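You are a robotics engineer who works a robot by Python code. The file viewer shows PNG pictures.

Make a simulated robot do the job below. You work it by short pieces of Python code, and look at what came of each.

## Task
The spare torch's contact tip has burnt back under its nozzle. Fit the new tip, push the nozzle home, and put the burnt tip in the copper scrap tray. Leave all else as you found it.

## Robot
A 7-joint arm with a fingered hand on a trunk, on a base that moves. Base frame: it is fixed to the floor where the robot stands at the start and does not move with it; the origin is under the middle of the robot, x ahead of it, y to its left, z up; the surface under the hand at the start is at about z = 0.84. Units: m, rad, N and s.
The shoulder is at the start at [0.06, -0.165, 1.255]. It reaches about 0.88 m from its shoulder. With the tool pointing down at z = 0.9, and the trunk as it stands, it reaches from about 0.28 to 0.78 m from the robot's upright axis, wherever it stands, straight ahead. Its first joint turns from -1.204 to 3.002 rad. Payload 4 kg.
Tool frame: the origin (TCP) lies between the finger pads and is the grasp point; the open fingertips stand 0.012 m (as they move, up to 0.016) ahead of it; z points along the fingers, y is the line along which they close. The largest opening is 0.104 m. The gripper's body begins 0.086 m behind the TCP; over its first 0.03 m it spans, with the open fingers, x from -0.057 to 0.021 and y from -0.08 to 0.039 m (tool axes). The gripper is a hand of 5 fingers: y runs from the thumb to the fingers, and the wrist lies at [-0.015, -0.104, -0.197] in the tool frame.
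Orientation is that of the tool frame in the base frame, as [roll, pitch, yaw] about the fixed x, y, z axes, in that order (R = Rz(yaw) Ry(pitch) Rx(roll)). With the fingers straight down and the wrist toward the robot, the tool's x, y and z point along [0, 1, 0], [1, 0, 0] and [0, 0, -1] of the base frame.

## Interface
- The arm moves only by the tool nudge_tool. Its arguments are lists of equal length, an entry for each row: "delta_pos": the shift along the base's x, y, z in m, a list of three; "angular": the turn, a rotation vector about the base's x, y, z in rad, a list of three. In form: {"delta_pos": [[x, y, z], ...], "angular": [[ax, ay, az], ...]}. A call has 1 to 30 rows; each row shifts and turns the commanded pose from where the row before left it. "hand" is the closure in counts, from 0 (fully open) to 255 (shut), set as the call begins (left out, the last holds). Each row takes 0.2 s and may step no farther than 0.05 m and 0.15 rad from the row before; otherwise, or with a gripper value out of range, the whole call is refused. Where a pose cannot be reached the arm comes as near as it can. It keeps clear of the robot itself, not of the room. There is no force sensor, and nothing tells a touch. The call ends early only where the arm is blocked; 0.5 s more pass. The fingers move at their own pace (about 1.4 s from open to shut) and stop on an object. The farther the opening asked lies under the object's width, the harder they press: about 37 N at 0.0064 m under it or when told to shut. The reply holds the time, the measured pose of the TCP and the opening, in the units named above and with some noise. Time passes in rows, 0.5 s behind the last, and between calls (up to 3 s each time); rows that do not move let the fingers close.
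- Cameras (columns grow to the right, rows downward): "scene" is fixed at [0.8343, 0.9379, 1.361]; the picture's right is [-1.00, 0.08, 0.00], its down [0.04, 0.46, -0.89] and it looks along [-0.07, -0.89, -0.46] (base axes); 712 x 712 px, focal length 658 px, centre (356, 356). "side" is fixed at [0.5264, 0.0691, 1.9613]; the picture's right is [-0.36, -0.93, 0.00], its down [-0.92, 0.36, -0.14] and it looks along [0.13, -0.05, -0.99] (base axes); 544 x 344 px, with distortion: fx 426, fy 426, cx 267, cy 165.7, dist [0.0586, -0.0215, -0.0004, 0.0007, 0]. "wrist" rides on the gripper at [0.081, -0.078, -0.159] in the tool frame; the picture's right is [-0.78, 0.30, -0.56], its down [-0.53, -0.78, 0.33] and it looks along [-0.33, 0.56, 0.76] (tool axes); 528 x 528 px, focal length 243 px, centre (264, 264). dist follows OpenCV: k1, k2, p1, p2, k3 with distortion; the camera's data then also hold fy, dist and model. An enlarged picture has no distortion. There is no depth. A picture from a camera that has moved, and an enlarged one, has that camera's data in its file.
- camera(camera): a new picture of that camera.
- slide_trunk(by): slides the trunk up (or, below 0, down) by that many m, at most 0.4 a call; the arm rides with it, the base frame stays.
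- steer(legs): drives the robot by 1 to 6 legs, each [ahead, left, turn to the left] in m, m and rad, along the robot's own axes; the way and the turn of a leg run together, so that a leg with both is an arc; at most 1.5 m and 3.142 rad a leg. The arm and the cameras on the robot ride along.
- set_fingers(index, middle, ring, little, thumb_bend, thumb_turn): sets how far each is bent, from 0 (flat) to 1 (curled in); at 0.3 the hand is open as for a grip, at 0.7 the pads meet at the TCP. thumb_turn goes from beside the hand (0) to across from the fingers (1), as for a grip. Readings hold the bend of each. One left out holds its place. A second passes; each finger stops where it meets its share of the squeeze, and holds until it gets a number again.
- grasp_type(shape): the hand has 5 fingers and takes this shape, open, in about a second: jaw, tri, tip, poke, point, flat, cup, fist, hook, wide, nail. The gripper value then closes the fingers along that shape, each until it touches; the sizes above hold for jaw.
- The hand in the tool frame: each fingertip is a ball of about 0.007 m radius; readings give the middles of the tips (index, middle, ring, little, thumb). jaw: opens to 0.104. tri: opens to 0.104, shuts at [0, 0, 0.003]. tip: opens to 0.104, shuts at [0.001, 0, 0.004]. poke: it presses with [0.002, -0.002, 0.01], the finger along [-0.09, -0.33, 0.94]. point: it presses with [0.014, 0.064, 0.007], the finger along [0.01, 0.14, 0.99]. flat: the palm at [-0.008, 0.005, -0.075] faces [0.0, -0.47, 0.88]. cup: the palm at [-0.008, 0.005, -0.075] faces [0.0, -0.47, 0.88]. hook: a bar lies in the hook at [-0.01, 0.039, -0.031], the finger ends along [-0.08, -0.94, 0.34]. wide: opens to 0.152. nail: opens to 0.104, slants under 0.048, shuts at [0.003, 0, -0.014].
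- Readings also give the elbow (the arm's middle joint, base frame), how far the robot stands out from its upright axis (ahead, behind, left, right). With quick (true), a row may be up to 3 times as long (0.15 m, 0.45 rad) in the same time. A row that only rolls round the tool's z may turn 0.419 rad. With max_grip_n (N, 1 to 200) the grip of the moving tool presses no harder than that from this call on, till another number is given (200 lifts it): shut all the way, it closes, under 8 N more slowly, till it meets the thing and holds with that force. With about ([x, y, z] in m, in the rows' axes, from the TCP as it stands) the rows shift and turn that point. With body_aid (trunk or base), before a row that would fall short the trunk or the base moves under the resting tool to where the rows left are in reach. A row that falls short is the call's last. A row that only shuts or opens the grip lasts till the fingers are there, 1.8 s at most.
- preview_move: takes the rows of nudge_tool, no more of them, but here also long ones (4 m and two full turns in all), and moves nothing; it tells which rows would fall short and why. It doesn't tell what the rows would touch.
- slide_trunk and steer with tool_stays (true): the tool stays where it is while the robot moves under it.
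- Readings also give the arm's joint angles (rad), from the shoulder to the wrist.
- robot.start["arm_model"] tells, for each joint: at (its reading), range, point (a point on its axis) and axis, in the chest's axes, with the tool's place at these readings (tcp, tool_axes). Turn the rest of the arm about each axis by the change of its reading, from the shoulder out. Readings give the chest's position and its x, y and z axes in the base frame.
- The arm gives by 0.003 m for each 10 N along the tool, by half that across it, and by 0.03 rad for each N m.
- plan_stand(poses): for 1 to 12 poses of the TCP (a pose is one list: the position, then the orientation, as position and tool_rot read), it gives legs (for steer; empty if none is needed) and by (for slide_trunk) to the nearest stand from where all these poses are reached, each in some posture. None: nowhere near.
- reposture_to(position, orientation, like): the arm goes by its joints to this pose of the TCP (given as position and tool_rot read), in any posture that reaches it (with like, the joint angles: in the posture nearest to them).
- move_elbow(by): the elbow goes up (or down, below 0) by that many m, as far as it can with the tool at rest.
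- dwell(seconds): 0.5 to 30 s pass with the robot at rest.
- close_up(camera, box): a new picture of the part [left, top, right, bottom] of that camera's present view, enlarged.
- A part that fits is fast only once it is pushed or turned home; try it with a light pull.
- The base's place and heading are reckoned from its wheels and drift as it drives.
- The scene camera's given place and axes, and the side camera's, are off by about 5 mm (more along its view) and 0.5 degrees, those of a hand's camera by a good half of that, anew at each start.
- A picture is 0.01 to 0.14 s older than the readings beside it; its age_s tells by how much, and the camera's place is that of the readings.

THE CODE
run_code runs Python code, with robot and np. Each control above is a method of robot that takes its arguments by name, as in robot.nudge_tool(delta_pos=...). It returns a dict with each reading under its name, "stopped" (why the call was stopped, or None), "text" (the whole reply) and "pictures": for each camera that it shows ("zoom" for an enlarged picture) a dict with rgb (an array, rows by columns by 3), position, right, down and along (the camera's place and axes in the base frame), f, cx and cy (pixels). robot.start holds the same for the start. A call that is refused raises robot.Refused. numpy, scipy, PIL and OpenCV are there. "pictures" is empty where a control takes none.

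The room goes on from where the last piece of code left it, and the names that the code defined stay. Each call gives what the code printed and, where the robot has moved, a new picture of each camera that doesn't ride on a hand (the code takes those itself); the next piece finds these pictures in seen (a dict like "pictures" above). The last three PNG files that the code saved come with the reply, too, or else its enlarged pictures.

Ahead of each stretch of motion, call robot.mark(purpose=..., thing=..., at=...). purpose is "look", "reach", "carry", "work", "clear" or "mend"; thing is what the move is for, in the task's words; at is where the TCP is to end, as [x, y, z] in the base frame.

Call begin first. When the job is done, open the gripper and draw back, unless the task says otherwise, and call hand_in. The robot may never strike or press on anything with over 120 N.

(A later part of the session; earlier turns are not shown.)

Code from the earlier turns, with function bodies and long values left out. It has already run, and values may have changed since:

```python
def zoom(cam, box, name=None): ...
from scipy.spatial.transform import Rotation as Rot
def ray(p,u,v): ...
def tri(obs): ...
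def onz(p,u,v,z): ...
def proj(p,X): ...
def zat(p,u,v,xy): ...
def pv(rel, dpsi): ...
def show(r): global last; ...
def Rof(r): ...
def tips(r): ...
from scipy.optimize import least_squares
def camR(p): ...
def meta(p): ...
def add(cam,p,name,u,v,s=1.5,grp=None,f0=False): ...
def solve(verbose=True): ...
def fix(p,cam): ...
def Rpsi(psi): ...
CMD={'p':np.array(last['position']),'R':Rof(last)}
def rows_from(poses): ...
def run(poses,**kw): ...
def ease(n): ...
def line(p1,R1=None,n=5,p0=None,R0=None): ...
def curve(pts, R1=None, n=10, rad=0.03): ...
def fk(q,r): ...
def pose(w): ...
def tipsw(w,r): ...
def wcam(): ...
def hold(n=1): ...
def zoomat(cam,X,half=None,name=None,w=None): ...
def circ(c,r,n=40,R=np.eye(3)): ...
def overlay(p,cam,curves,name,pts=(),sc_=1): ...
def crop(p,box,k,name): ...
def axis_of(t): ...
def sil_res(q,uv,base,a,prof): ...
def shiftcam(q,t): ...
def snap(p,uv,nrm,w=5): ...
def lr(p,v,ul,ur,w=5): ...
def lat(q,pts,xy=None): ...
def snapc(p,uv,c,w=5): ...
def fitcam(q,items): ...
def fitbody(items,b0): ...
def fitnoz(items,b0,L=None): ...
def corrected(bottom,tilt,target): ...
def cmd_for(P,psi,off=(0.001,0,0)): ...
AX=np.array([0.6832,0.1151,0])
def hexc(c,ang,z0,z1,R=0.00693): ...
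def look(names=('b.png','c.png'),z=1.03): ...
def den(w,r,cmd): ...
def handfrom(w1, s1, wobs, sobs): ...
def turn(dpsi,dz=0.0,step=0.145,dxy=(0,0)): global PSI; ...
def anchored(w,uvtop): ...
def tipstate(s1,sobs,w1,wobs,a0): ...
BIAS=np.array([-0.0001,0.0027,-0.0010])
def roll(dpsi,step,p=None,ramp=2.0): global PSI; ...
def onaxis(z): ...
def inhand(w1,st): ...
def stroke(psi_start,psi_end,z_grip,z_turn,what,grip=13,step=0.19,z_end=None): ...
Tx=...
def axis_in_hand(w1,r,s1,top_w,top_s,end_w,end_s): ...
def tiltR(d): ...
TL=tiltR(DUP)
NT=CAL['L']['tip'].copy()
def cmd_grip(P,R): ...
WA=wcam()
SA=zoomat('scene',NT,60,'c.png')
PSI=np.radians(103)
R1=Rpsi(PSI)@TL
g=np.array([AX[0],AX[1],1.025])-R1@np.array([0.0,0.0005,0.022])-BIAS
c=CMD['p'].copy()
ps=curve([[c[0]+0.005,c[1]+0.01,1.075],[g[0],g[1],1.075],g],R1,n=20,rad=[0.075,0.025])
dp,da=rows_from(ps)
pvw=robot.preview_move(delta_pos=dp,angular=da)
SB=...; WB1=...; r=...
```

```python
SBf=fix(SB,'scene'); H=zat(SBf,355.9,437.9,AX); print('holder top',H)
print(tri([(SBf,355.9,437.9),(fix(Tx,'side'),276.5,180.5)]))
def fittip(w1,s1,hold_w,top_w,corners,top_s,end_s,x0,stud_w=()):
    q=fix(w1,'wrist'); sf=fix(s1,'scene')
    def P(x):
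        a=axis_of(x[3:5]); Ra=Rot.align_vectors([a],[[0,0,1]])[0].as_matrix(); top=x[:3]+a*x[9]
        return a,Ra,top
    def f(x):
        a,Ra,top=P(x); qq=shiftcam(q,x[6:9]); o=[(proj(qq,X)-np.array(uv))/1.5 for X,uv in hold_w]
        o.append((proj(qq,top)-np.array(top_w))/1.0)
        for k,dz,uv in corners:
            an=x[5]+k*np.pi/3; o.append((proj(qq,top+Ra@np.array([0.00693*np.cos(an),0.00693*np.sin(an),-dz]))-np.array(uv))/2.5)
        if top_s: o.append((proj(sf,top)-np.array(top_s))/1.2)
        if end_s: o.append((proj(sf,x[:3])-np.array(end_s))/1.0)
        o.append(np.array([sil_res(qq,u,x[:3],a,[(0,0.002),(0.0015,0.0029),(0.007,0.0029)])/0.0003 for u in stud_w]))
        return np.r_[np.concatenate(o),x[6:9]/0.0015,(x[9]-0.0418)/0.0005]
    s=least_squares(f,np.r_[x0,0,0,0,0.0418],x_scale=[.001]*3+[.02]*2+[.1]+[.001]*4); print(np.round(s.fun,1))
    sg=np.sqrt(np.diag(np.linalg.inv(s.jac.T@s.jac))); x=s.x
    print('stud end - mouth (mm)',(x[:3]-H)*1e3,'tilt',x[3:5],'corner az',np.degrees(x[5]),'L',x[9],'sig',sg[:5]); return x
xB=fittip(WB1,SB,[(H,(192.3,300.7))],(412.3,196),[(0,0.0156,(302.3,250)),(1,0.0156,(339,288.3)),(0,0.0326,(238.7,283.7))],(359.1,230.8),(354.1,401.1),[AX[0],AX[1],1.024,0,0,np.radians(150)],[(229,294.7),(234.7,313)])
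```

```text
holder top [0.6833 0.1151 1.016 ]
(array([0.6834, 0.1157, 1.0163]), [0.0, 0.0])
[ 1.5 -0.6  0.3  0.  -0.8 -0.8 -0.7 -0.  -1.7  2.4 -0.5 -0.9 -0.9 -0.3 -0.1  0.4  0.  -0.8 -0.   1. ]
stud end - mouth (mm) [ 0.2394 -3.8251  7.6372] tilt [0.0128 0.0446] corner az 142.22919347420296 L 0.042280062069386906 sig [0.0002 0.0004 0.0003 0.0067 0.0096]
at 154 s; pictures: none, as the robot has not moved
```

```python
BIAS=np.array([-0.0005,0.0006,-0.0025])
p1,R1=corrected(xB[:3],xB[3:5]*0.9,H+[0,0,0.002]); print(p1-CMD['p'])
r=run(line(p1,R1,n=4)); print(r['fingertips'])
WC,WC1,SC=look((None,None),z=1.035); crop(WC1,[120,160,420,380],3,'a.png'); crop(SC,[300,240,420,470],4,'b.png')
```

```text
[-0.0005  0.003  -0.0057]
{'time_s': 155.0, 'position': [0.6802, 0.117, 1.0392], 'tool_rot': [3.038, -0.046, 1.804], 'width': 0.0035, 'stopped': None}
   meas-cmd [-0.0005  0.0025 -0.003 ] [-0.0045 -0.0046  0.0049]
[[0.0073, 0.0049, 0.0041], [-0.0094, 0.0099, 0.0036], [-0.025, -0.0041, -0.0648], [-0.0371, -0.0062, -0.0702], [-0.0009, -0.0091, 0.0009]]
   campose [0.6813 0.1154 1.0406] -cmd [ 0.0006  0.0009 -0.0016] rot err [-0.0046 -0.0014  0.0044]
at 155 s; pictures: scene, side, a.png, b.png
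```

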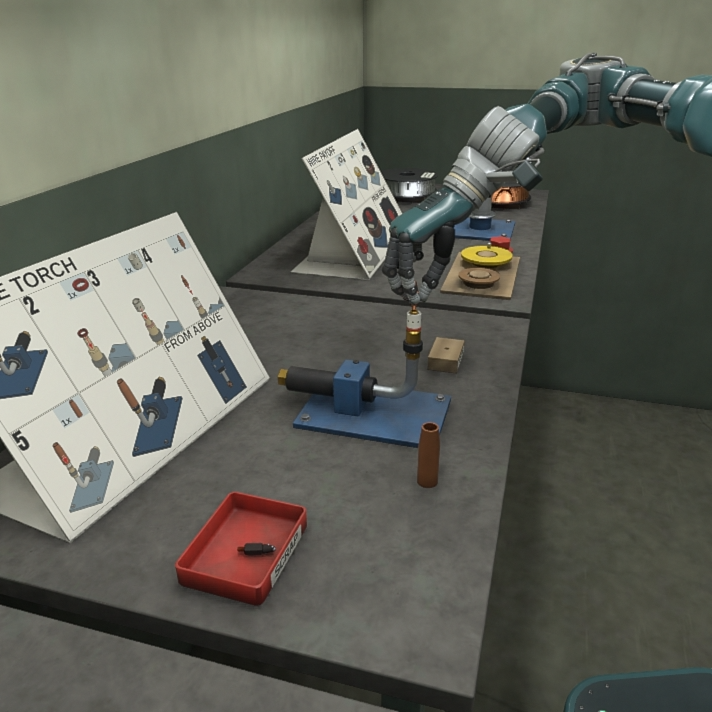

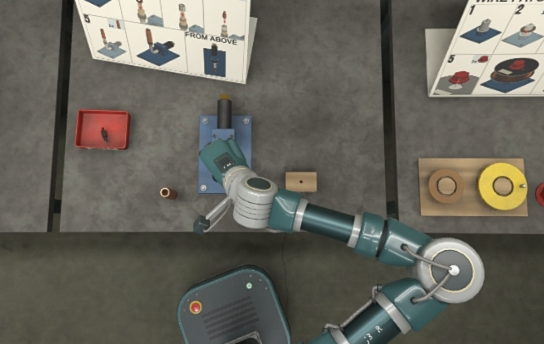

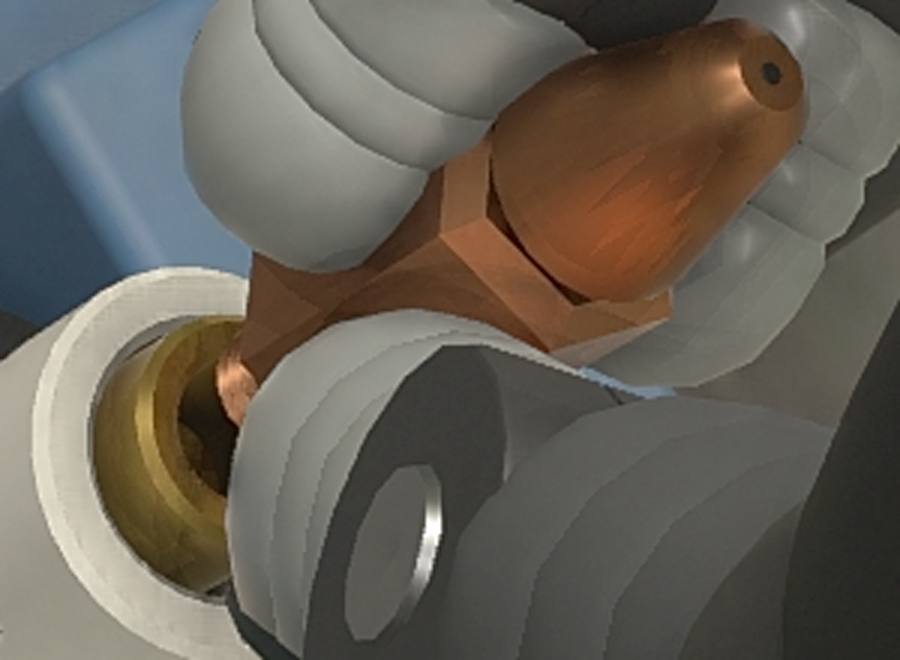

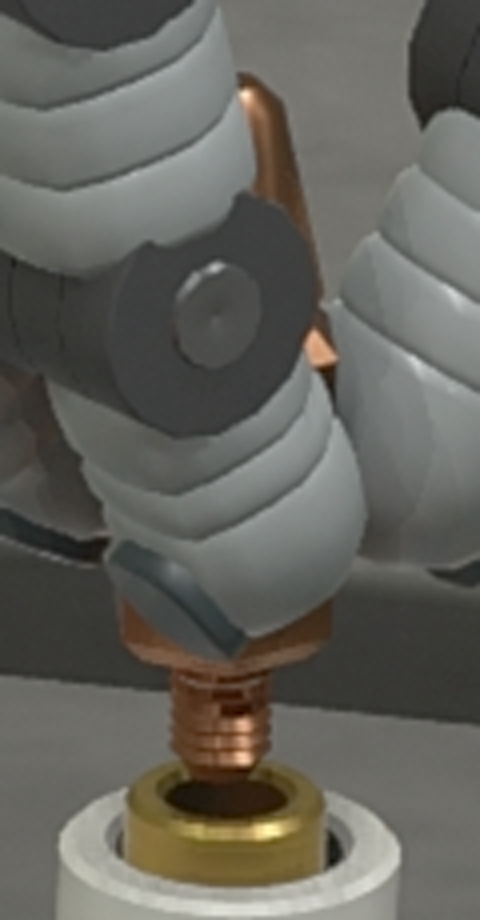

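```python
xC=fittip(WC1,SC,[(H,(200.7,303.3))],(376.3,184),[(0,0.0156,(266.3,238)),(1,0.0156,(303,276.3)),(0,0.0326,(201.3,271.7))],(361.6,259.9),(354.6,431.9),[AX[0],AX[1],1.018,0,0,np.radians(142)],[(192,283),(198.7,301.3)])
```

```text
[ 1.3 -0.6 -0.   0.2 -0.9 -0.8 -0.7 -0.1 -1.2  2.3 -1.  -1.3 -0.3  0.   0.2  0.8 -0.  -0.1 -0.8  0.9]
stud end - mouth (mm) [0.6627 1.3109 2.0714] tilt [0.0014 0.0032] corner az 142.7355501958746 L 0.04225979659540202 sig [0.0002 0.0004 0.0003 0.0067 0.0097]
at 155 s; pictures: none, as the robot has not moved
```

```python
BIAS=np.array([0.0,0.0022,-0.0022])
c=CMD['p']+[-0.0006,-0.0012,-0.001]
ps=line(c,n=2); ps+=line(c+[0,0,-0.0052],n=4,p0=c)
r=run(ps); print(r['fingertips'])
WD,WD1,SD=look((None,None),z=1.035); crop(WD1,[100,160,400,380],3,'a.png'); crop(SD,[300,250,420,480],4,'b.png')
```

```text
{'time_s': 156.9, 'position': [0.6795, 0.1156, 1.0355], 'tool_rot': [3.035, -0.048, 1.804], 'width': 0.0037, 'stopped': None}
   meas-cmd [-0.0006  0.0023 -0.0005] [-0.0019 -0.007   0.0047]
[[0.0073, 0.0049, 0.0041], [-0.0094, 0.0099, 0.0036], [-0.025, -0.0041, -0.0648], [-0.0371, -0.0062, -0.0702], [-0.0009, -0.0091, 0.0009]]
   campose [0.6801 0.1145 1.035 ] -cmd [-0.      0.0012 -0.001 ] rot err [-0.0015 -0.0047  0.0041]
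at 157 s; pictures: scene, side, a.png, b.png
```

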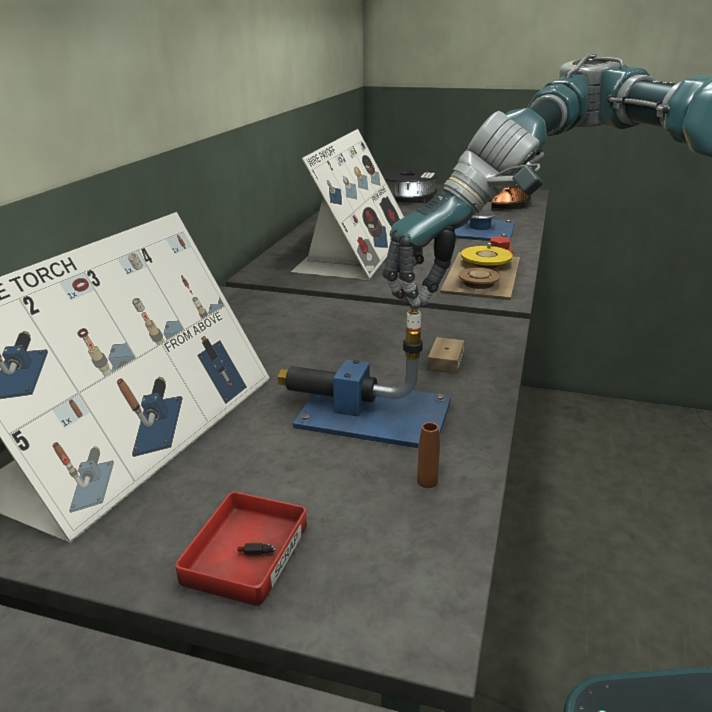

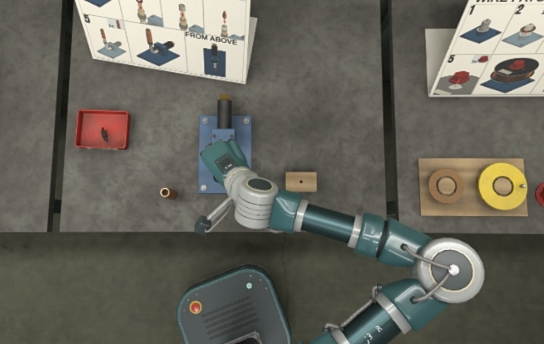

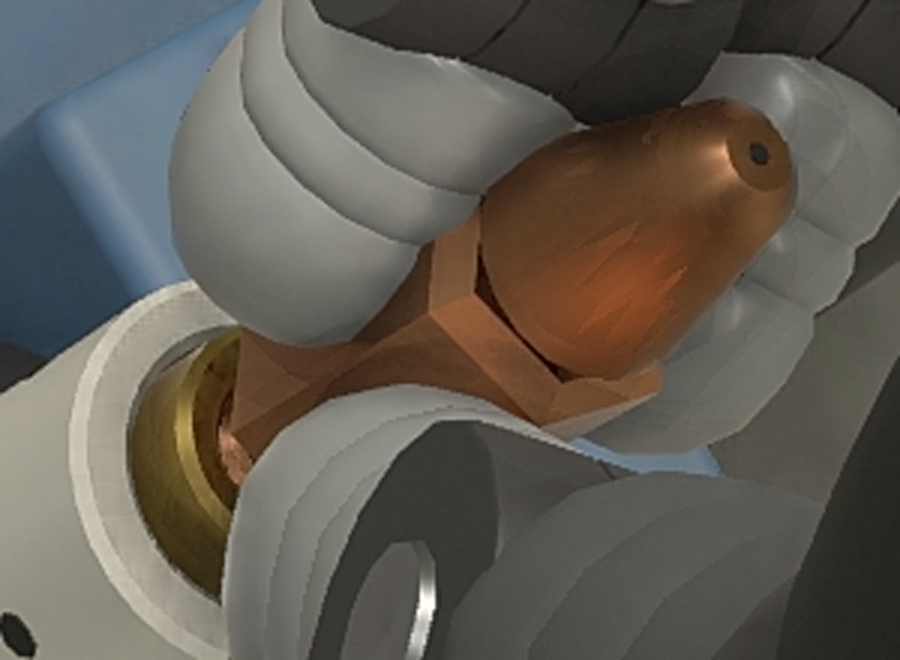

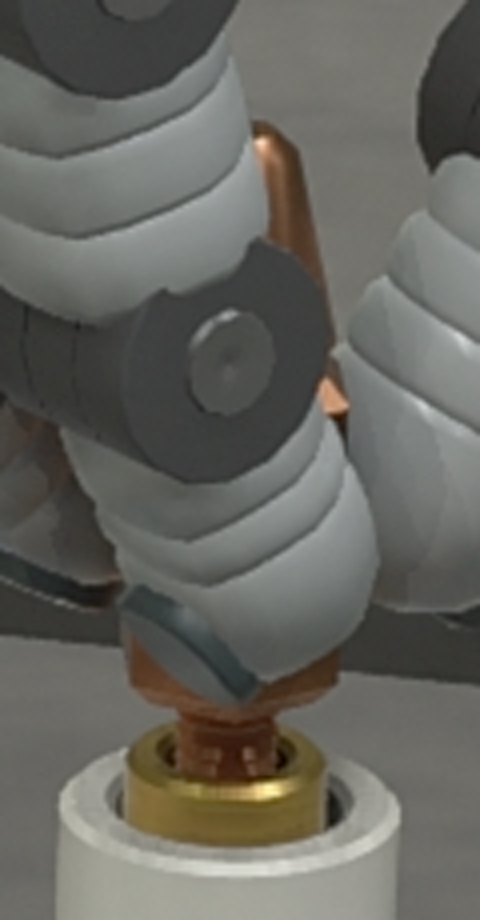

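```python
p,R=pose(WC1); OFF=R.T@(xC[:3]+axis_of(xC[3:5])*0.018-(p+xC[6:9])); print('grip point in tool',OFF, 'centre (cmd frame)',CMD['p']+CMD['R']@OFF, 'axis-bias',AX-BIAS)
robot.mark(purpose='work',thing='new contact tip: screw it in',at=[0.6832,0.1151,1.033])
cen=CMD['p']+CMD['R']@OFF; dxy=0.6*((AX-np.array([0.0001,0.0027,0]))[:2]-cen[:2]); print(dxy)
ps=turn(-np.radians(238),-0.0007,step=0.1485,dxy=dxy); print(len(ps))
ps=[(q+np.array([0,0,-0.0016*min(1,(i+1)/2)]),Q) for i,(q,Q) in enumerate(ps)]
dp,da=rows_from(ps); print(np.linalg.norm(da,axis=1).max())
pvw=robot.preview_move(delta_pos=dp,angular=da); print(pvw['text'][:200])
if 'every row' in pvw['text']:
    r=run(ps); print(r['fingertips'])
    WE,WE1,SE=look((None,'c.png'),z=1.035); crop(WE1,[100,160,400,380],3,'a.png'); crop(SE,[300,250,420,480],4,'b.png')
else: PSI+=np.radians(238)
```

```text
grip point in tool [0.0003 0.0026 0.0037] centre (cmd frame) [0.6828 0.1144 1.0326] axis-bias [0.6832 0.1129 0.0022]
[ 0.0002 -0.0012]
30
0.14323736619815586
every row is in reach
fingertips at the last pose, as now bent (base frame): [[0.676, 0.113, 1.03], [0.685, 0.128, 1.03], [0.713, 0.127, 1.096], [0.723, 0.134, 1.1], [0.692, 0.109, 1.03]]
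{'time_s': 163.4, 'position': [0.6854, 0.1141, 1.0337], 'tool_rot': [3.034, -0.048, -2.354], 'width': 0.0021, 'stopped': None}
   meas-cmd [ 0.      0.0026 -0.    ] [0.0077 0.0029 0.0006]
[[0.0083, 0.0065, 0.0032], [-0.009, 0.0069, 0.0032], [-0.025, -0.0041, -0.0648], [-0.0371, -0.0062, -0.0702], [-0.0004, -0.009, 0.003]]
   campose [0.6875 0.1142 1.0342] -cmd [0.0021 0.0027 0.0005] rot err [0.0065 0.0014 0.0028]
at 163 s; pictures: scene, side, c.png, a.png, b.png
```

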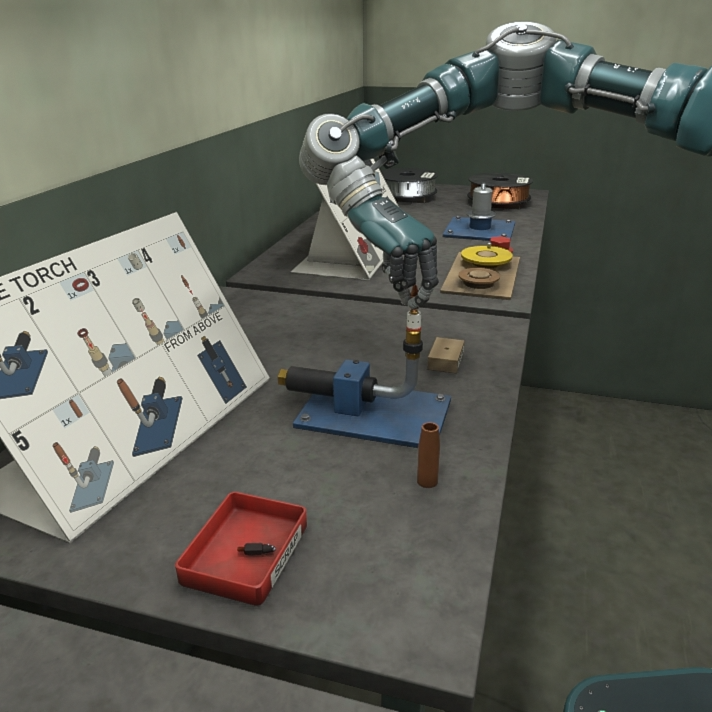

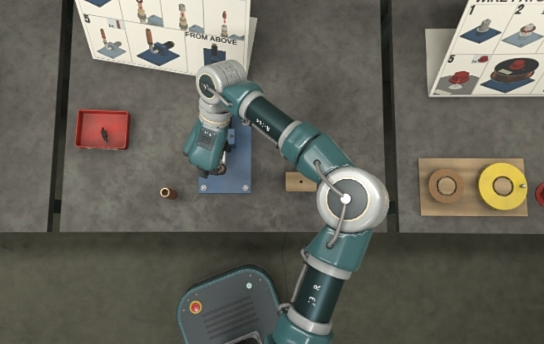

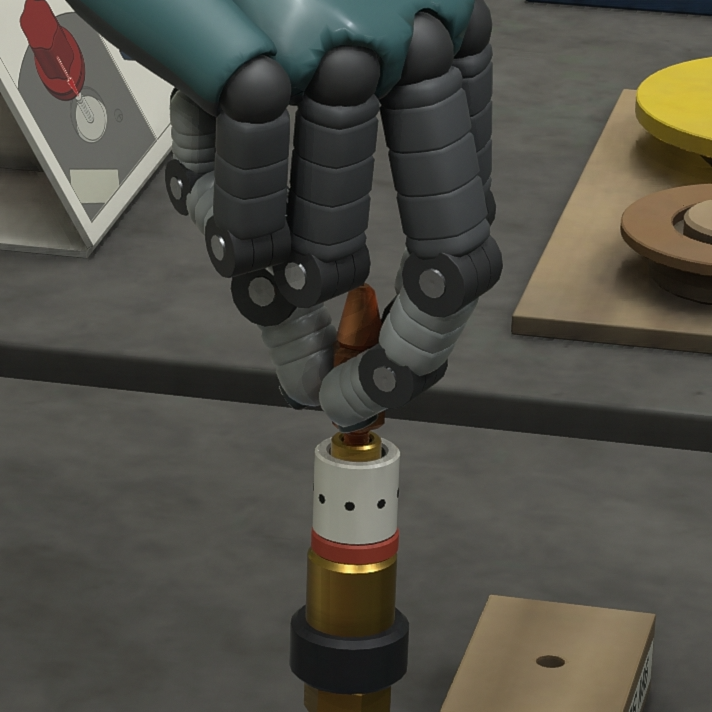

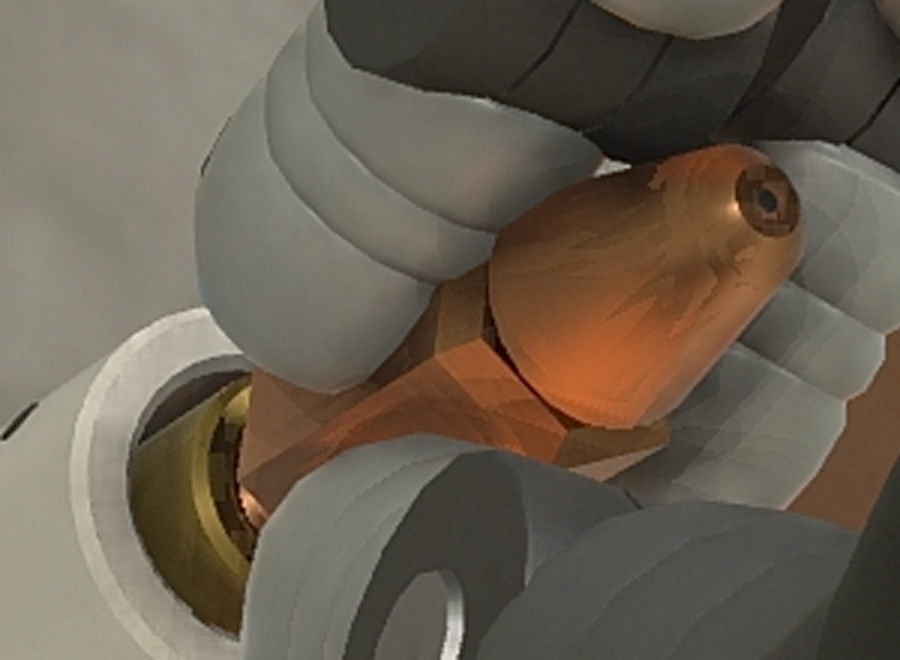

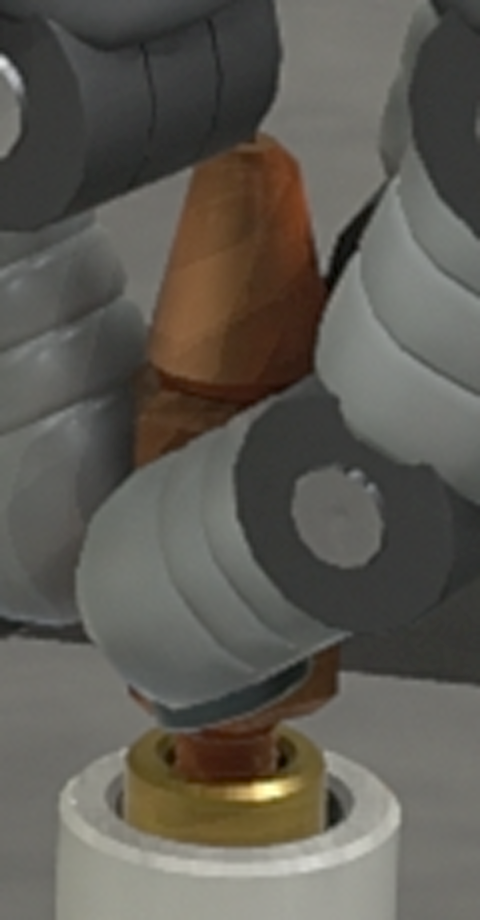

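```python
print(zat(fix(SE,'scene'),362.1,285.1,AX), zat(fix(SD,'scene'),365.4,281.6,AX))
r=run(line(CMD['p']+[0,0,0.0035],n=2)); print(r['fingertips'])
WF,WF1,SF=look((None,None),z=1.035); crop(WF1,[100,160,400,380],3,'a.png'); crop(SF,[300,250,420,480],4,'b.png')
```

```text
[0.6831 0.1151 1.0534] [0.6824 0.1152 1.0542]
{'time_s': 164.1, 'position': [0.6854, 0.114, 1.0342], 'tool_rot': [3.038, -0.052, -2.355], 'width': 0.0016, 'stopped': None}
   meas-cmd [ 0.      0.0025 -0.003 ] [ 0.002   0.0029 -0.0003]
[[0.0083, 0.0065, 0.0032], [-0.009, 0.0069, 0.0032], [-0.025, -0.0041, -0.0648], [-0.0371, -0.0062, -0.0702], [-0.0004, -0.009, 0.003]]
   campose [0.6853 0.1136 1.0349] -cmd [-0.0001  0.0021 -0.0023] rot err [ 0.0014  0.0017 -0.0017]
at 164 s; pictures: scene, side, a.png, b.png
```

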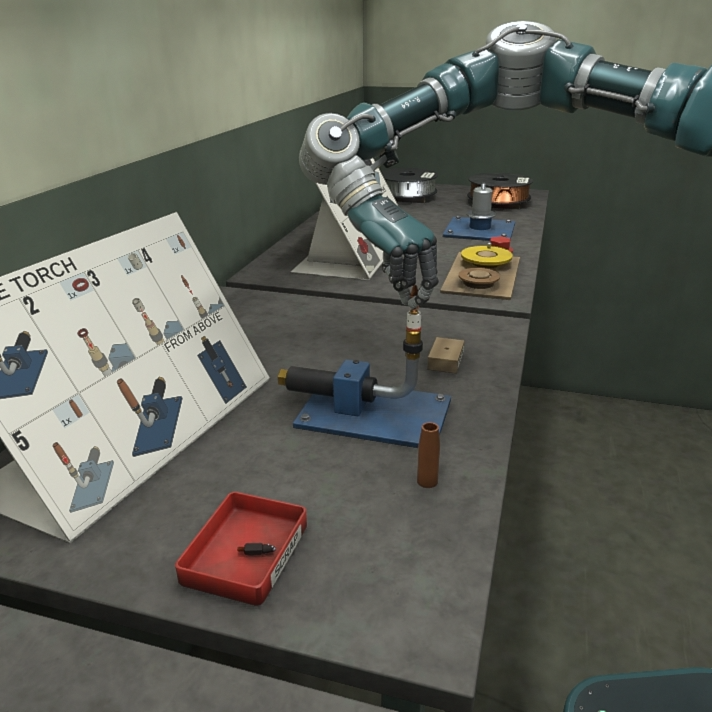

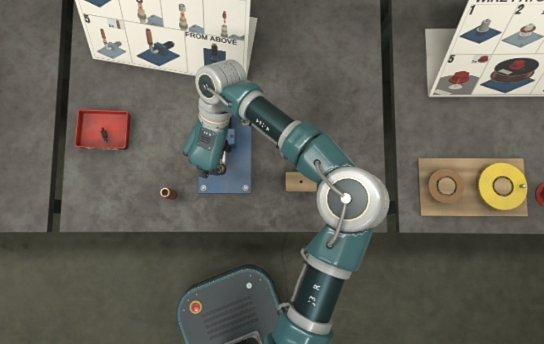

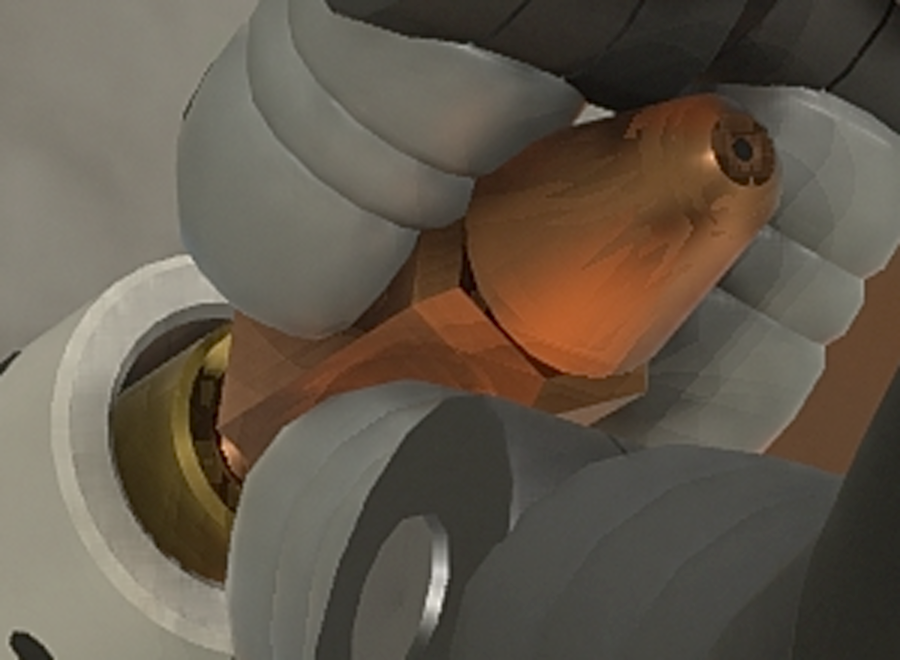

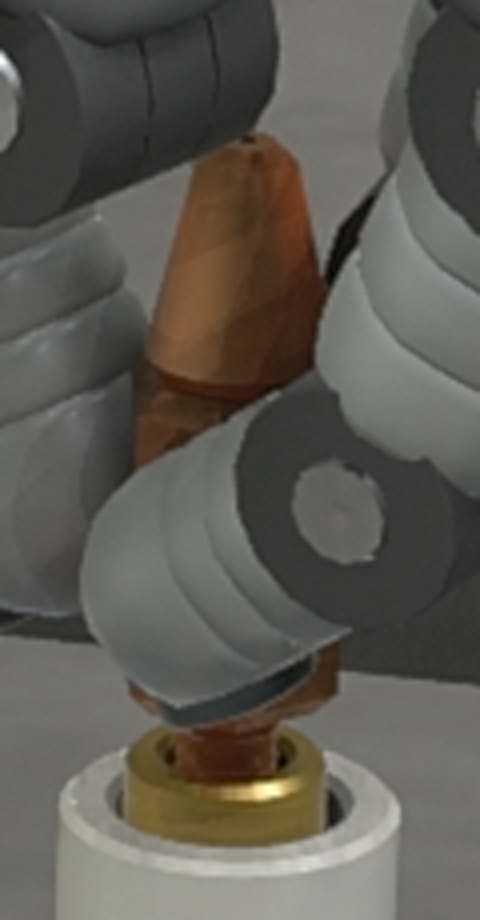

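```python
def hexangle(w1,top_w,corners,ztop,a0):
    q=fix(w1,'wrist'); top=np.array([H[0],H[1],ztop])
    def f(x):
        qq=shiftcam(q,x[1:4]); o=[(proj(qq,top)-np.array(top_w))/1.5]
        for k,dz,uv in corners:
            an=x[0]+k*np.pi/3; o.append((proj(qq,top+np.array([0.00693*np.cos(an),0.00693*np.sin(an),-dz]))-np.array(uv))/2.5)
        return np.r_[np.concatenate(o),x[1:4]/0.0015]
    s=least_squares(f,[np.radians(a0),0,0,0],x_scale=[.1,.001,.001,.001]); p,R=pose(w1)
    print('corner az %.1f'%np.degrees(s.x[0]),np.round(s.fun,1),'hex in tool',R.T@(top-[0,0,0.024]-p-s.x[1:4])); return np.degrees(s.x[0])
az=hexangle(WF1,(347,209.3),[(0,0.0156,(237.3,260.3)),(1,0.0156,(275.3,295.7)),(0,0.0326,(172.3,301.3))],1.0535,-92)
```

```text
corner az -95.0 [ 0.2 -0.7 -0.  -0.  -0.5  1.5  0.2 -0.1  0.7 -0.5  0. ] hex in tool [0.0004 0.0032 0.0058]
at 164 s; pictures: none, as the robot has not moved
```

```python
BIAS=np.array([0.0,0.0028,-0.0012]); OFF=np.zeros(3)
def windback(psi_start,z_grip,what,untilt=False):
    robot.mark(purpose='reach',thing=what+': wind back for the next turn',at=[AX[0],AX[1],z_grip])
    p=onaxis(z_grip)
    ps=hold(2)+line(p,Rpsi(PSI),n=2) if untilt else hold(1)+line(p,n=1)
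    ps+=roll(np.radians(psi_start)-PSI,0.32,p)
    return run(ps,hand=168)
def screw(psi_end,z_turn,what,grip=13,step=0.19):
    robot.mark(purpose='work',thing=what,at=[AX[0],AX[1],z_turn])
    r=run(hold(1),hand=255,max_grip_n=grip); print(r['fingertips'])
    p=onaxis(z_turn); ps=line(p,n=1); ps+=roll(np.radians(psi_end)-PSI,step,p)
    r=run(ps); print(r['fingertips'],r['joint angles']); return r
print(np.degrees(PSI))
r=windback(85,1.0342,'new contact tip',True)
WG,WG1,SG=look(z=1.035); crop(SG,[300,250,420,480],4,'a.png')
```

```text
-135.0
{'time_s': 169.1, 'position': [0.6827, 0.117, 1.0338], 'tool_rot': [3.139, 0.004, 1.491], 'width': 0.0355, 'stopped': None}
   meas-cmd [-0.0005  0.0047 -0.0016] [-0.0042 -0.0022  0.0075]
   campose [0.6829 0.1175 1.0346] -cmd [-0.0003  0.0052 -0.0008] rot err [-0.0045  0.0015  0.005 ]
at 169 s; pictures: scene, side, b.png, c.png, a.png
```

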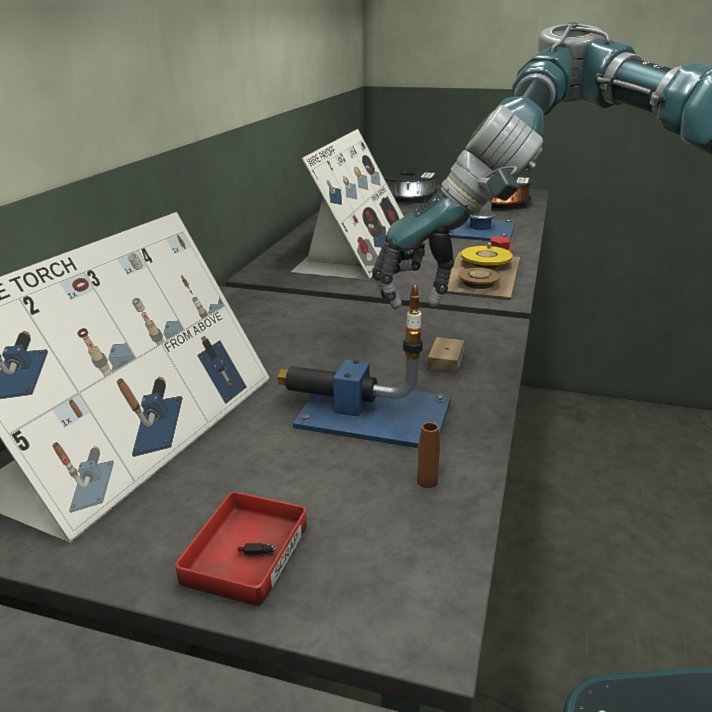

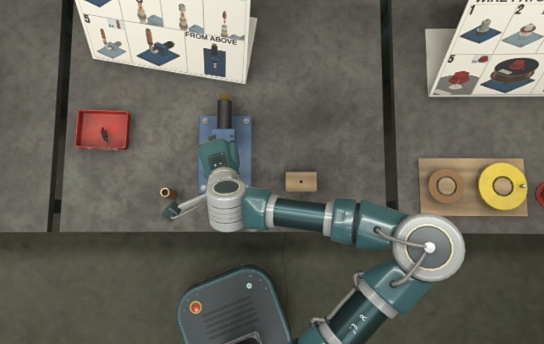

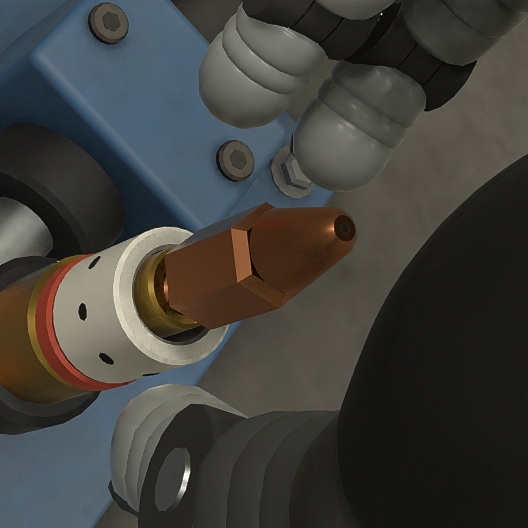

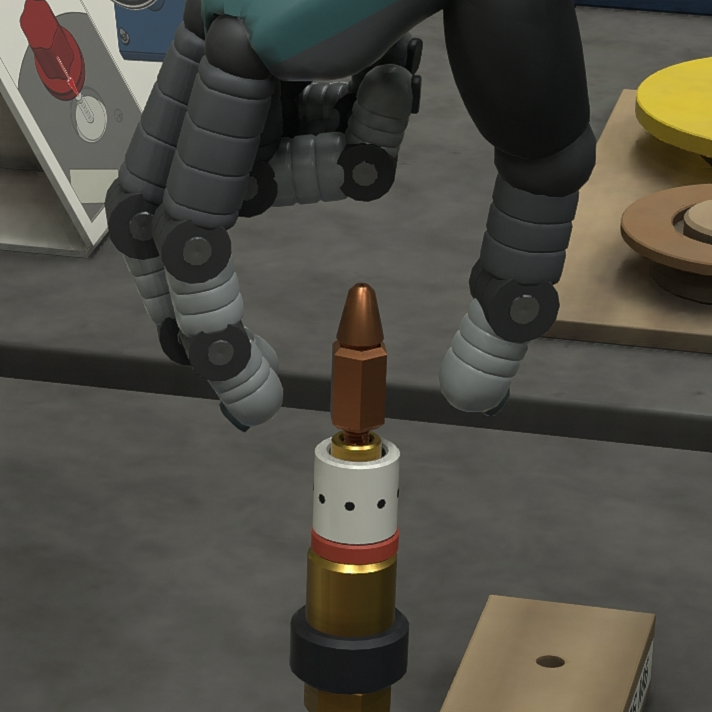

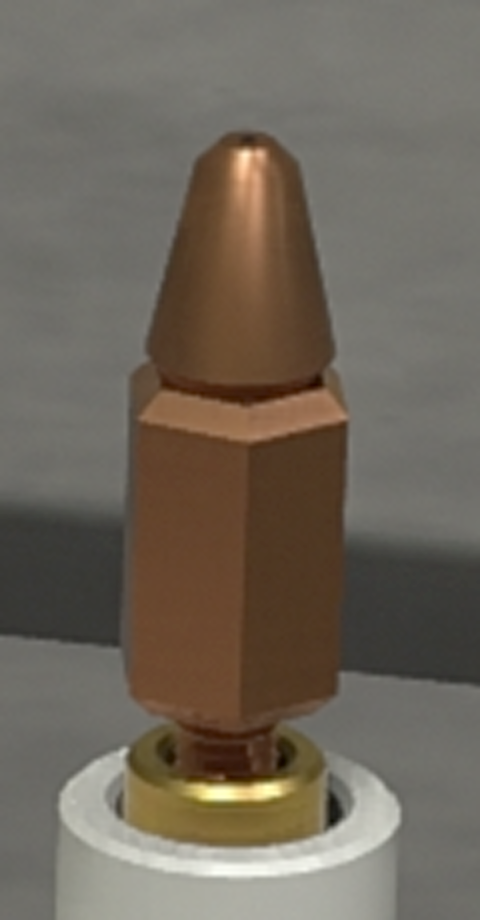

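```python
az=hexangle(WG1,(343.5,227.5),[(0,0.0156,(231,229)),(1,0.0156,(237,283)),(2,0.0156,(280,308)),(0,0.0326,(166,254)),(1,0.0326,(170,306))],1.0535,85)
ft=np.array(last['fingertips'])
p,R,t,fun=handfrom(WG1,SG,[(np.array([H[0],H[1],1.0535]),(343.5,227.5))],[(ft[0],(254,396)),(ft[4],(474,378))])
print(p,t,fun,p-CMD['p']); print('hex in tool',R.T@(np.array([H[0],H[1],1.0295])-p))
```

```text
corner az 85.2 [ 0.3  0.3 -0.1 -0.3  0.2 -0.3 -0.1 -0.1 -0.5  0.4  0.1 -0.1 -0.4 -0.7  0.5] hex in tool [-0.0011  0.001   0.0058]
[0.6831 0.1155 1.0339] [ 0.0001 -0.002  -0.0007] [ 0.1421  0.1019  0.2827  0.1623 -0.0351 -0.5772  0.0629 -1.0004 -0.3393] [-0.0001  0.0032 -0.0015]
hex in tool [-0.0003  0.0002  0.0044]
at 169 s; pictures: none, as the robot has not moved
```

```python
r=screw(-205,1.0334,'new contact tip: screw it in')
WH,WH1,SH=look(z=1.035); crop(SH,[300,250,420,480],4,'a.png')
```

```text
{'time_s': 171.0, 'position': [0.6816, 0.1171, 1.0334], 'tool_rot': [3.141, 0.003, 1.487], 'width': 0.0025, 'stopped': None}
   meas-cmd [-0.0016  0.0048 -0.002 ] [-0.003  -0.0003  0.0035]
[[0.0091, 0.0035, 0.0037], [-0.0086, 0.0094, 0.0037], [-0.0248, -0.006, -0.0601], [-0.0355, -0.0066, -0.0662], [0.0001, -0.0118, 0.0027]]
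{'time_s': 177.2, 'position': [0.6805, 0.1148, 1.0328], 'tool_rot': [3.141, 0.0, 2.713], 'width': 0.002, 'stopped': None}
   meas-cmd [-0.0027  0.0025 -0.0018] [ 0.0005 -0.0002  0.0077]
[[0.0085, 0.0037, 0.0045], [-0.0103, 0.0089, 0.003], [-0.0251, -0.0049, -0.0642], [-0.0369, -0.0047, -0.0705], [0.0006, -0.0099, 0.0038]] [2.049, 1.189, -2.208, 1.904, -1.054, 0.798, 2.435]
   campose [0.6808 0.1135 1.0333] -cmd [-0.0024  0.0012 -0.0013] rot err [-0.0007  0.0014  0.0071]
at 177 s; pictures: scene, side, b.png, c.png, a.png
```

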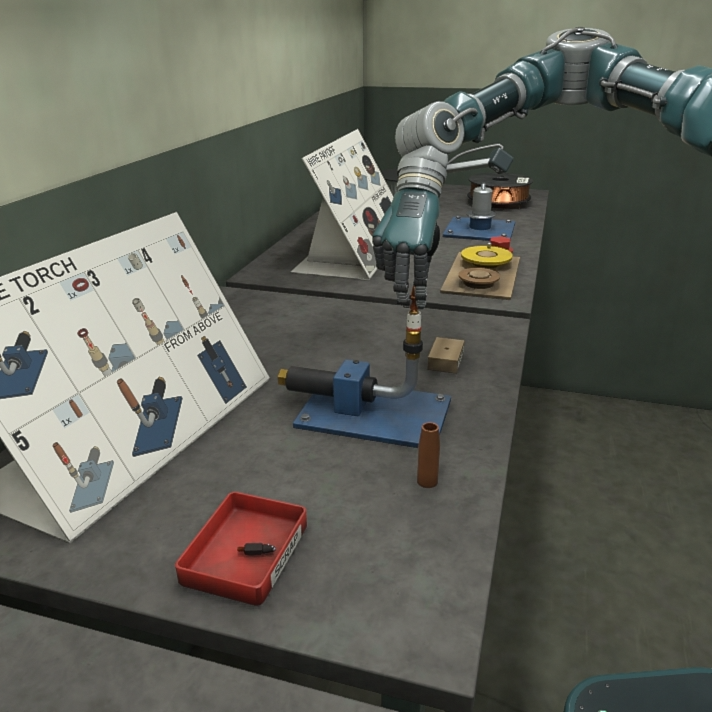

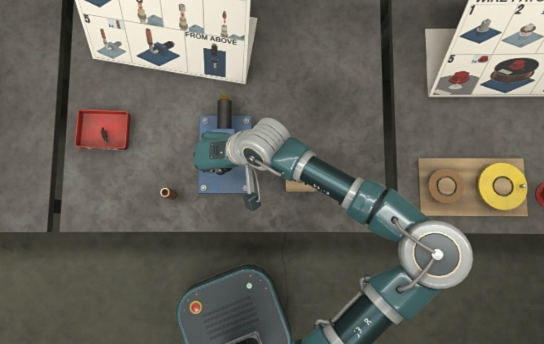

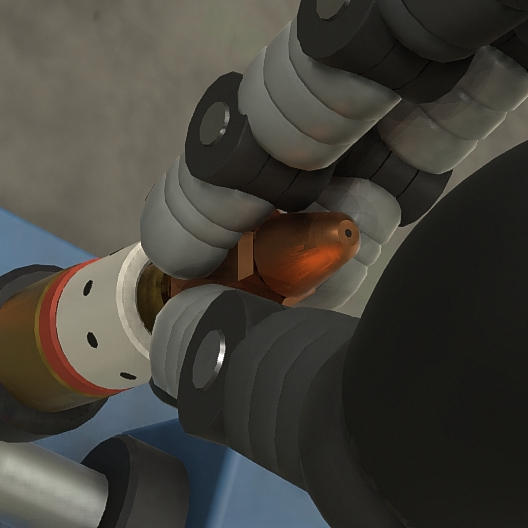

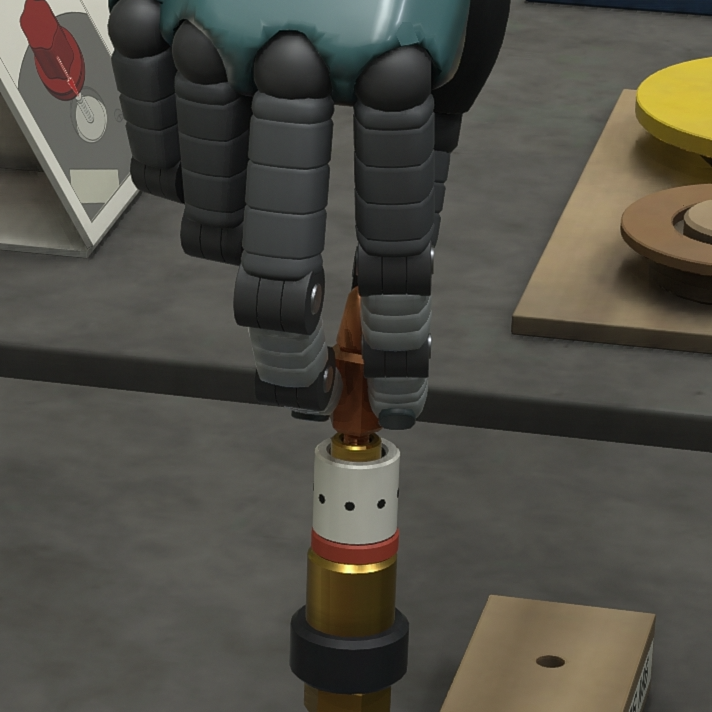

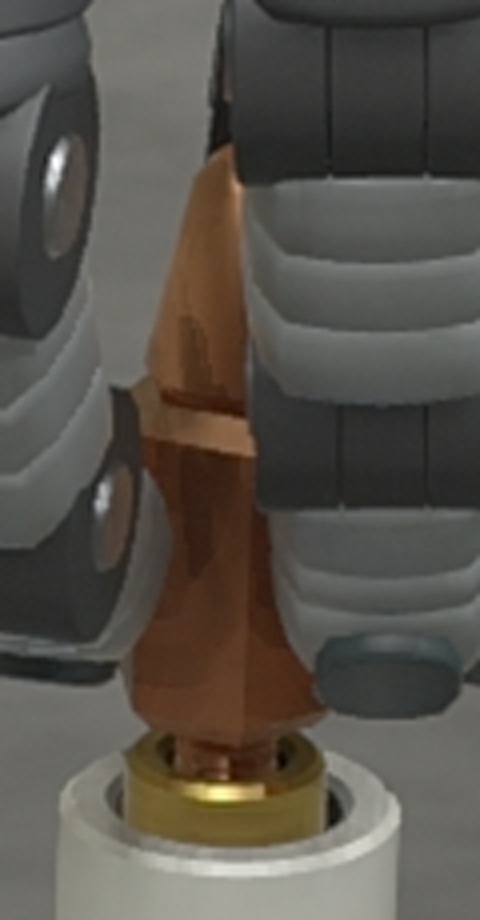

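```python
def windback(psi_start,z_grip,what,dxy=(0.0002,-0.001)):
    robot.mark(purpose='reach',thing=what+': wind back for the next turn',at=[AX[0],AX[1],z_grip])
    p=onaxis(z_grip)+[dxy[0],dxy[1],0]
    ps=hold(1)+line(p,n=1); ps+=roll(np.radians(psi_start)-PSI,0.32,p)
    return run(ps,hand=168)
r=windback(84,1.0334,'new contact tip')
WG,WG1,SG=look((None,None),z=1.035); crop(SG,[300,250,420,480],4,'a.png')
r=screw(-205,1.0326,'new contact tip: screw it in')
WH,WH1,SH=look(('b.png',None),z=1.035); crop(SH,[300,250,420,480],4,'c.png')
```

```text
{'time_s': 182.6, 'position': [0.6827, 0.1161, 1.0345], 'tool_rot': [3.139, 0.007, 1.477], 'width': 0.0352, 'stopped': None}
   meas-cmd [-0.0007  0.0048 -0.0001] [-0.0072 -0.0019  0.0109]
   campose [0.6821 0.1155 1.0348] -cmd [-0.0013  0.0042  0.0002] rot err [-0.0033  0.0002  0.007 ]
{'time_s': 184.5, 'position': [0.6815, 0.1171, 1.0349], 'tool_rot': [3.14, 0.002, 1.473], 'width': 0.0026, 'stopped': None}
   meas-cmd [-0.0019  0.0058  0.0003] [-0.0022 -0.0014  0.0069]
[[0.0089, 0.0029, 0.0032], [-0.0091, 0.0081, 0.0046], [-0.025, -0.0075, -0.0592], [-0.0362, -0.0083, -0.0651], [0.0, -0.0116, 0.003]]
{'time_s': 190.8, 'position': [0.6835, 0.115, 1.0323], 'tool_rot': [3.135, -0.003, 2.717], 'width': 0.0036, 'stopped': None}
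   meas-cmd [ 0.0003  0.0027 -0.0015] [ 0.0072 -0.      0.0117]
[[0.0075, 0.0028, 0.0023], [-0.0096, 0.0058, 0.0034], [-0.0248, -0.0036, -0.0654], [-0.0371, -0.0051, -0.071], [-0.001, -0.0113, 0.0025]] [2.028, 1.189, -2.194, 1.899, -1.052, 0.794, 2.423]
   campose [0.6818 0.1162 1.0333] -cmd [-0.0014  0.0039 -0.0005] rot err [0.0051 0.0028 0.0103]
at 191 s; pictures: scene, side, a.png, b.png, c.png
```

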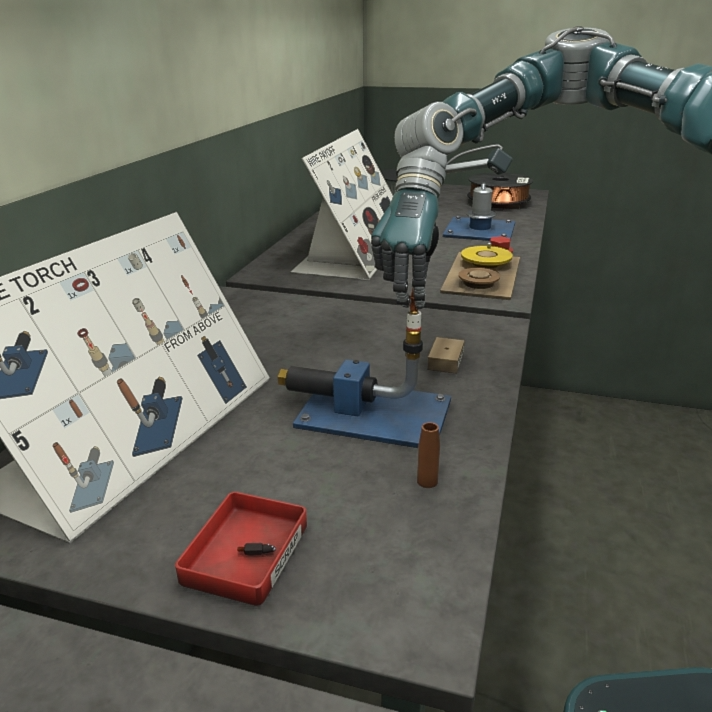

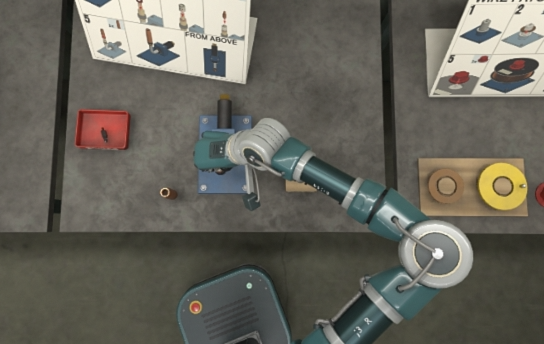

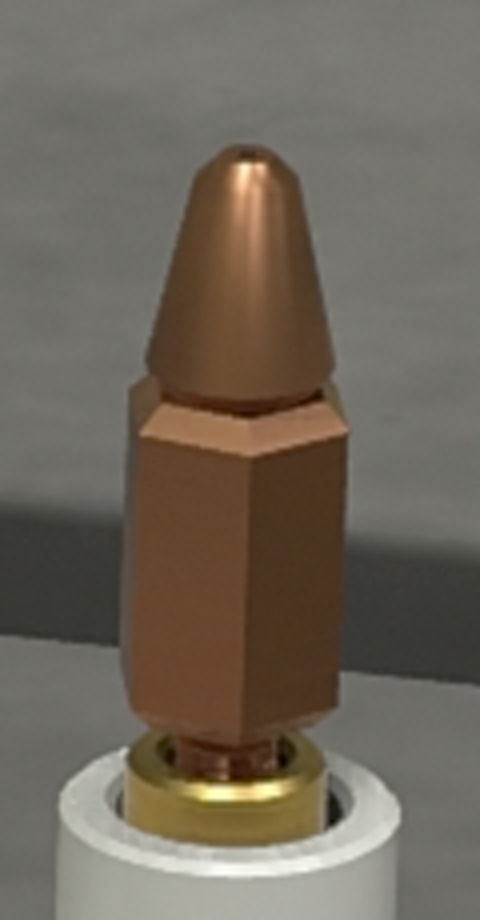

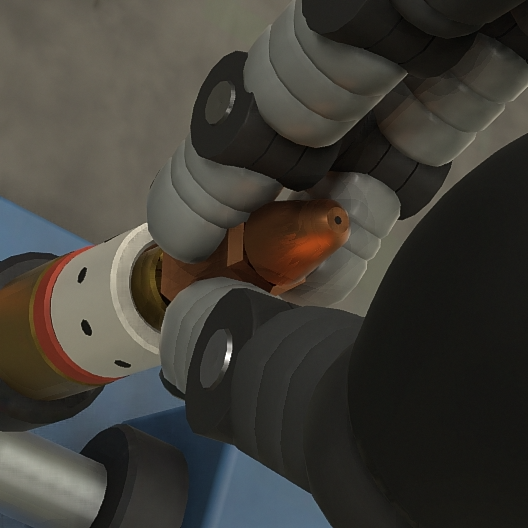

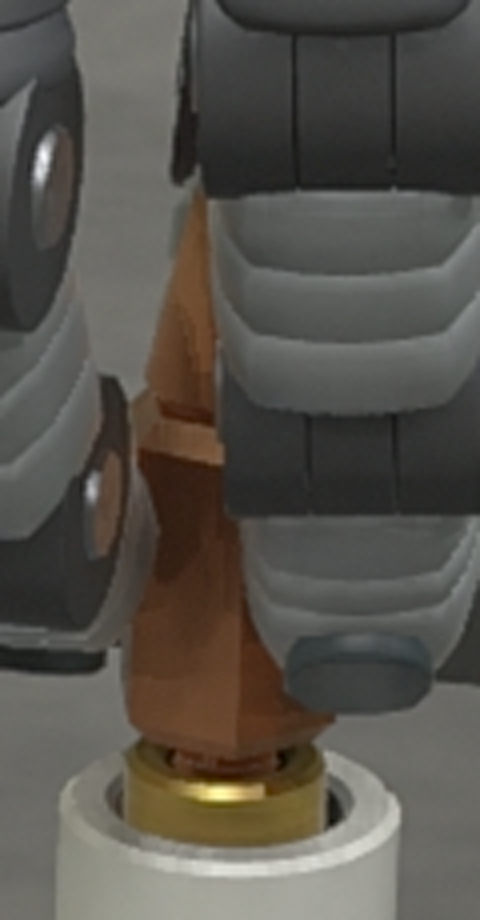

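```python
r=windback(84,1.0322,'new contact tip',dxy=(0.0008,-0.0016))
WG,WG1,SG=look((None,None),z=1.035); crop(SG,[300,250,420,480],4,'a.png')
r=screw(-205,1.0316,'new contact tip: screw it in')
WH,WH1,SH=look(('b.png',None),z=1.035); crop(SH,[300,250,420,480],4,'c.png')
```

```text
{'time_s': 196.9, 'position': [0.6835, 0.1134, 1.0308], 'tool_rot': [3.138, 0.006, 1.469], 'width': 0.0359, 'stopped': None}
   meas-cmd [-0.0005  0.0027 -0.0026] [-0.0063 -0.003   0.0029]
   campose [0.6823 0.1139 1.0322] -cmd [-0.0017  0.0032 -0.0012] rot err [-0.0048  0.0007  0.0027]
{'time_s': 198.6, 'position': [0.6833, 0.1133, 1.0306], 'tool_rot': [3.138, 0.004, 1.469], 'width': 0.0005, 'stopped': None}
   meas-cmd [-0.0007  0.0026 -0.0028] [-0.0043 -0.0032  0.0029]
[[0.0088, 0.0084, 0.0051], [-0.0099, 0.0028, 0.002], [-0.0258, -0.0076, -0.0596], [-0.0352, -0.0077, -0.0662], [-0.001, -0.0107, 0.0031]]
{'time_s': 205.0, 'position': [0.6851, 0.1139, 1.0313], 'tool_rot': [3.138, 0.007, 2.716], 'width': 0.0003, 'stopped': None}
   meas-cmd [ 0.0019  0.0016 -0.0015] [ 0.0003 -0.0079  0.0108]
[[0.0081, 0.0099, 0.0048], [-0.0091, 0.003, 0.0026], [-0.0247, -0.0049, -0.0657], [-0.0371, -0.005, -0.0696], [0.0002, -0.0084, 0.0029]] [2.011, 1.197, -2.166, 1.902, -1.079, 0.801, 2.438]
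   campose [0.6838 0.1133 1.0313] -cmd [ 0.0006  0.001  -0.0015] rot err [-0.0009 -0.0069  0.0091]
at 205 s; pictures: scene, side, a.png, b.png, c.png
```

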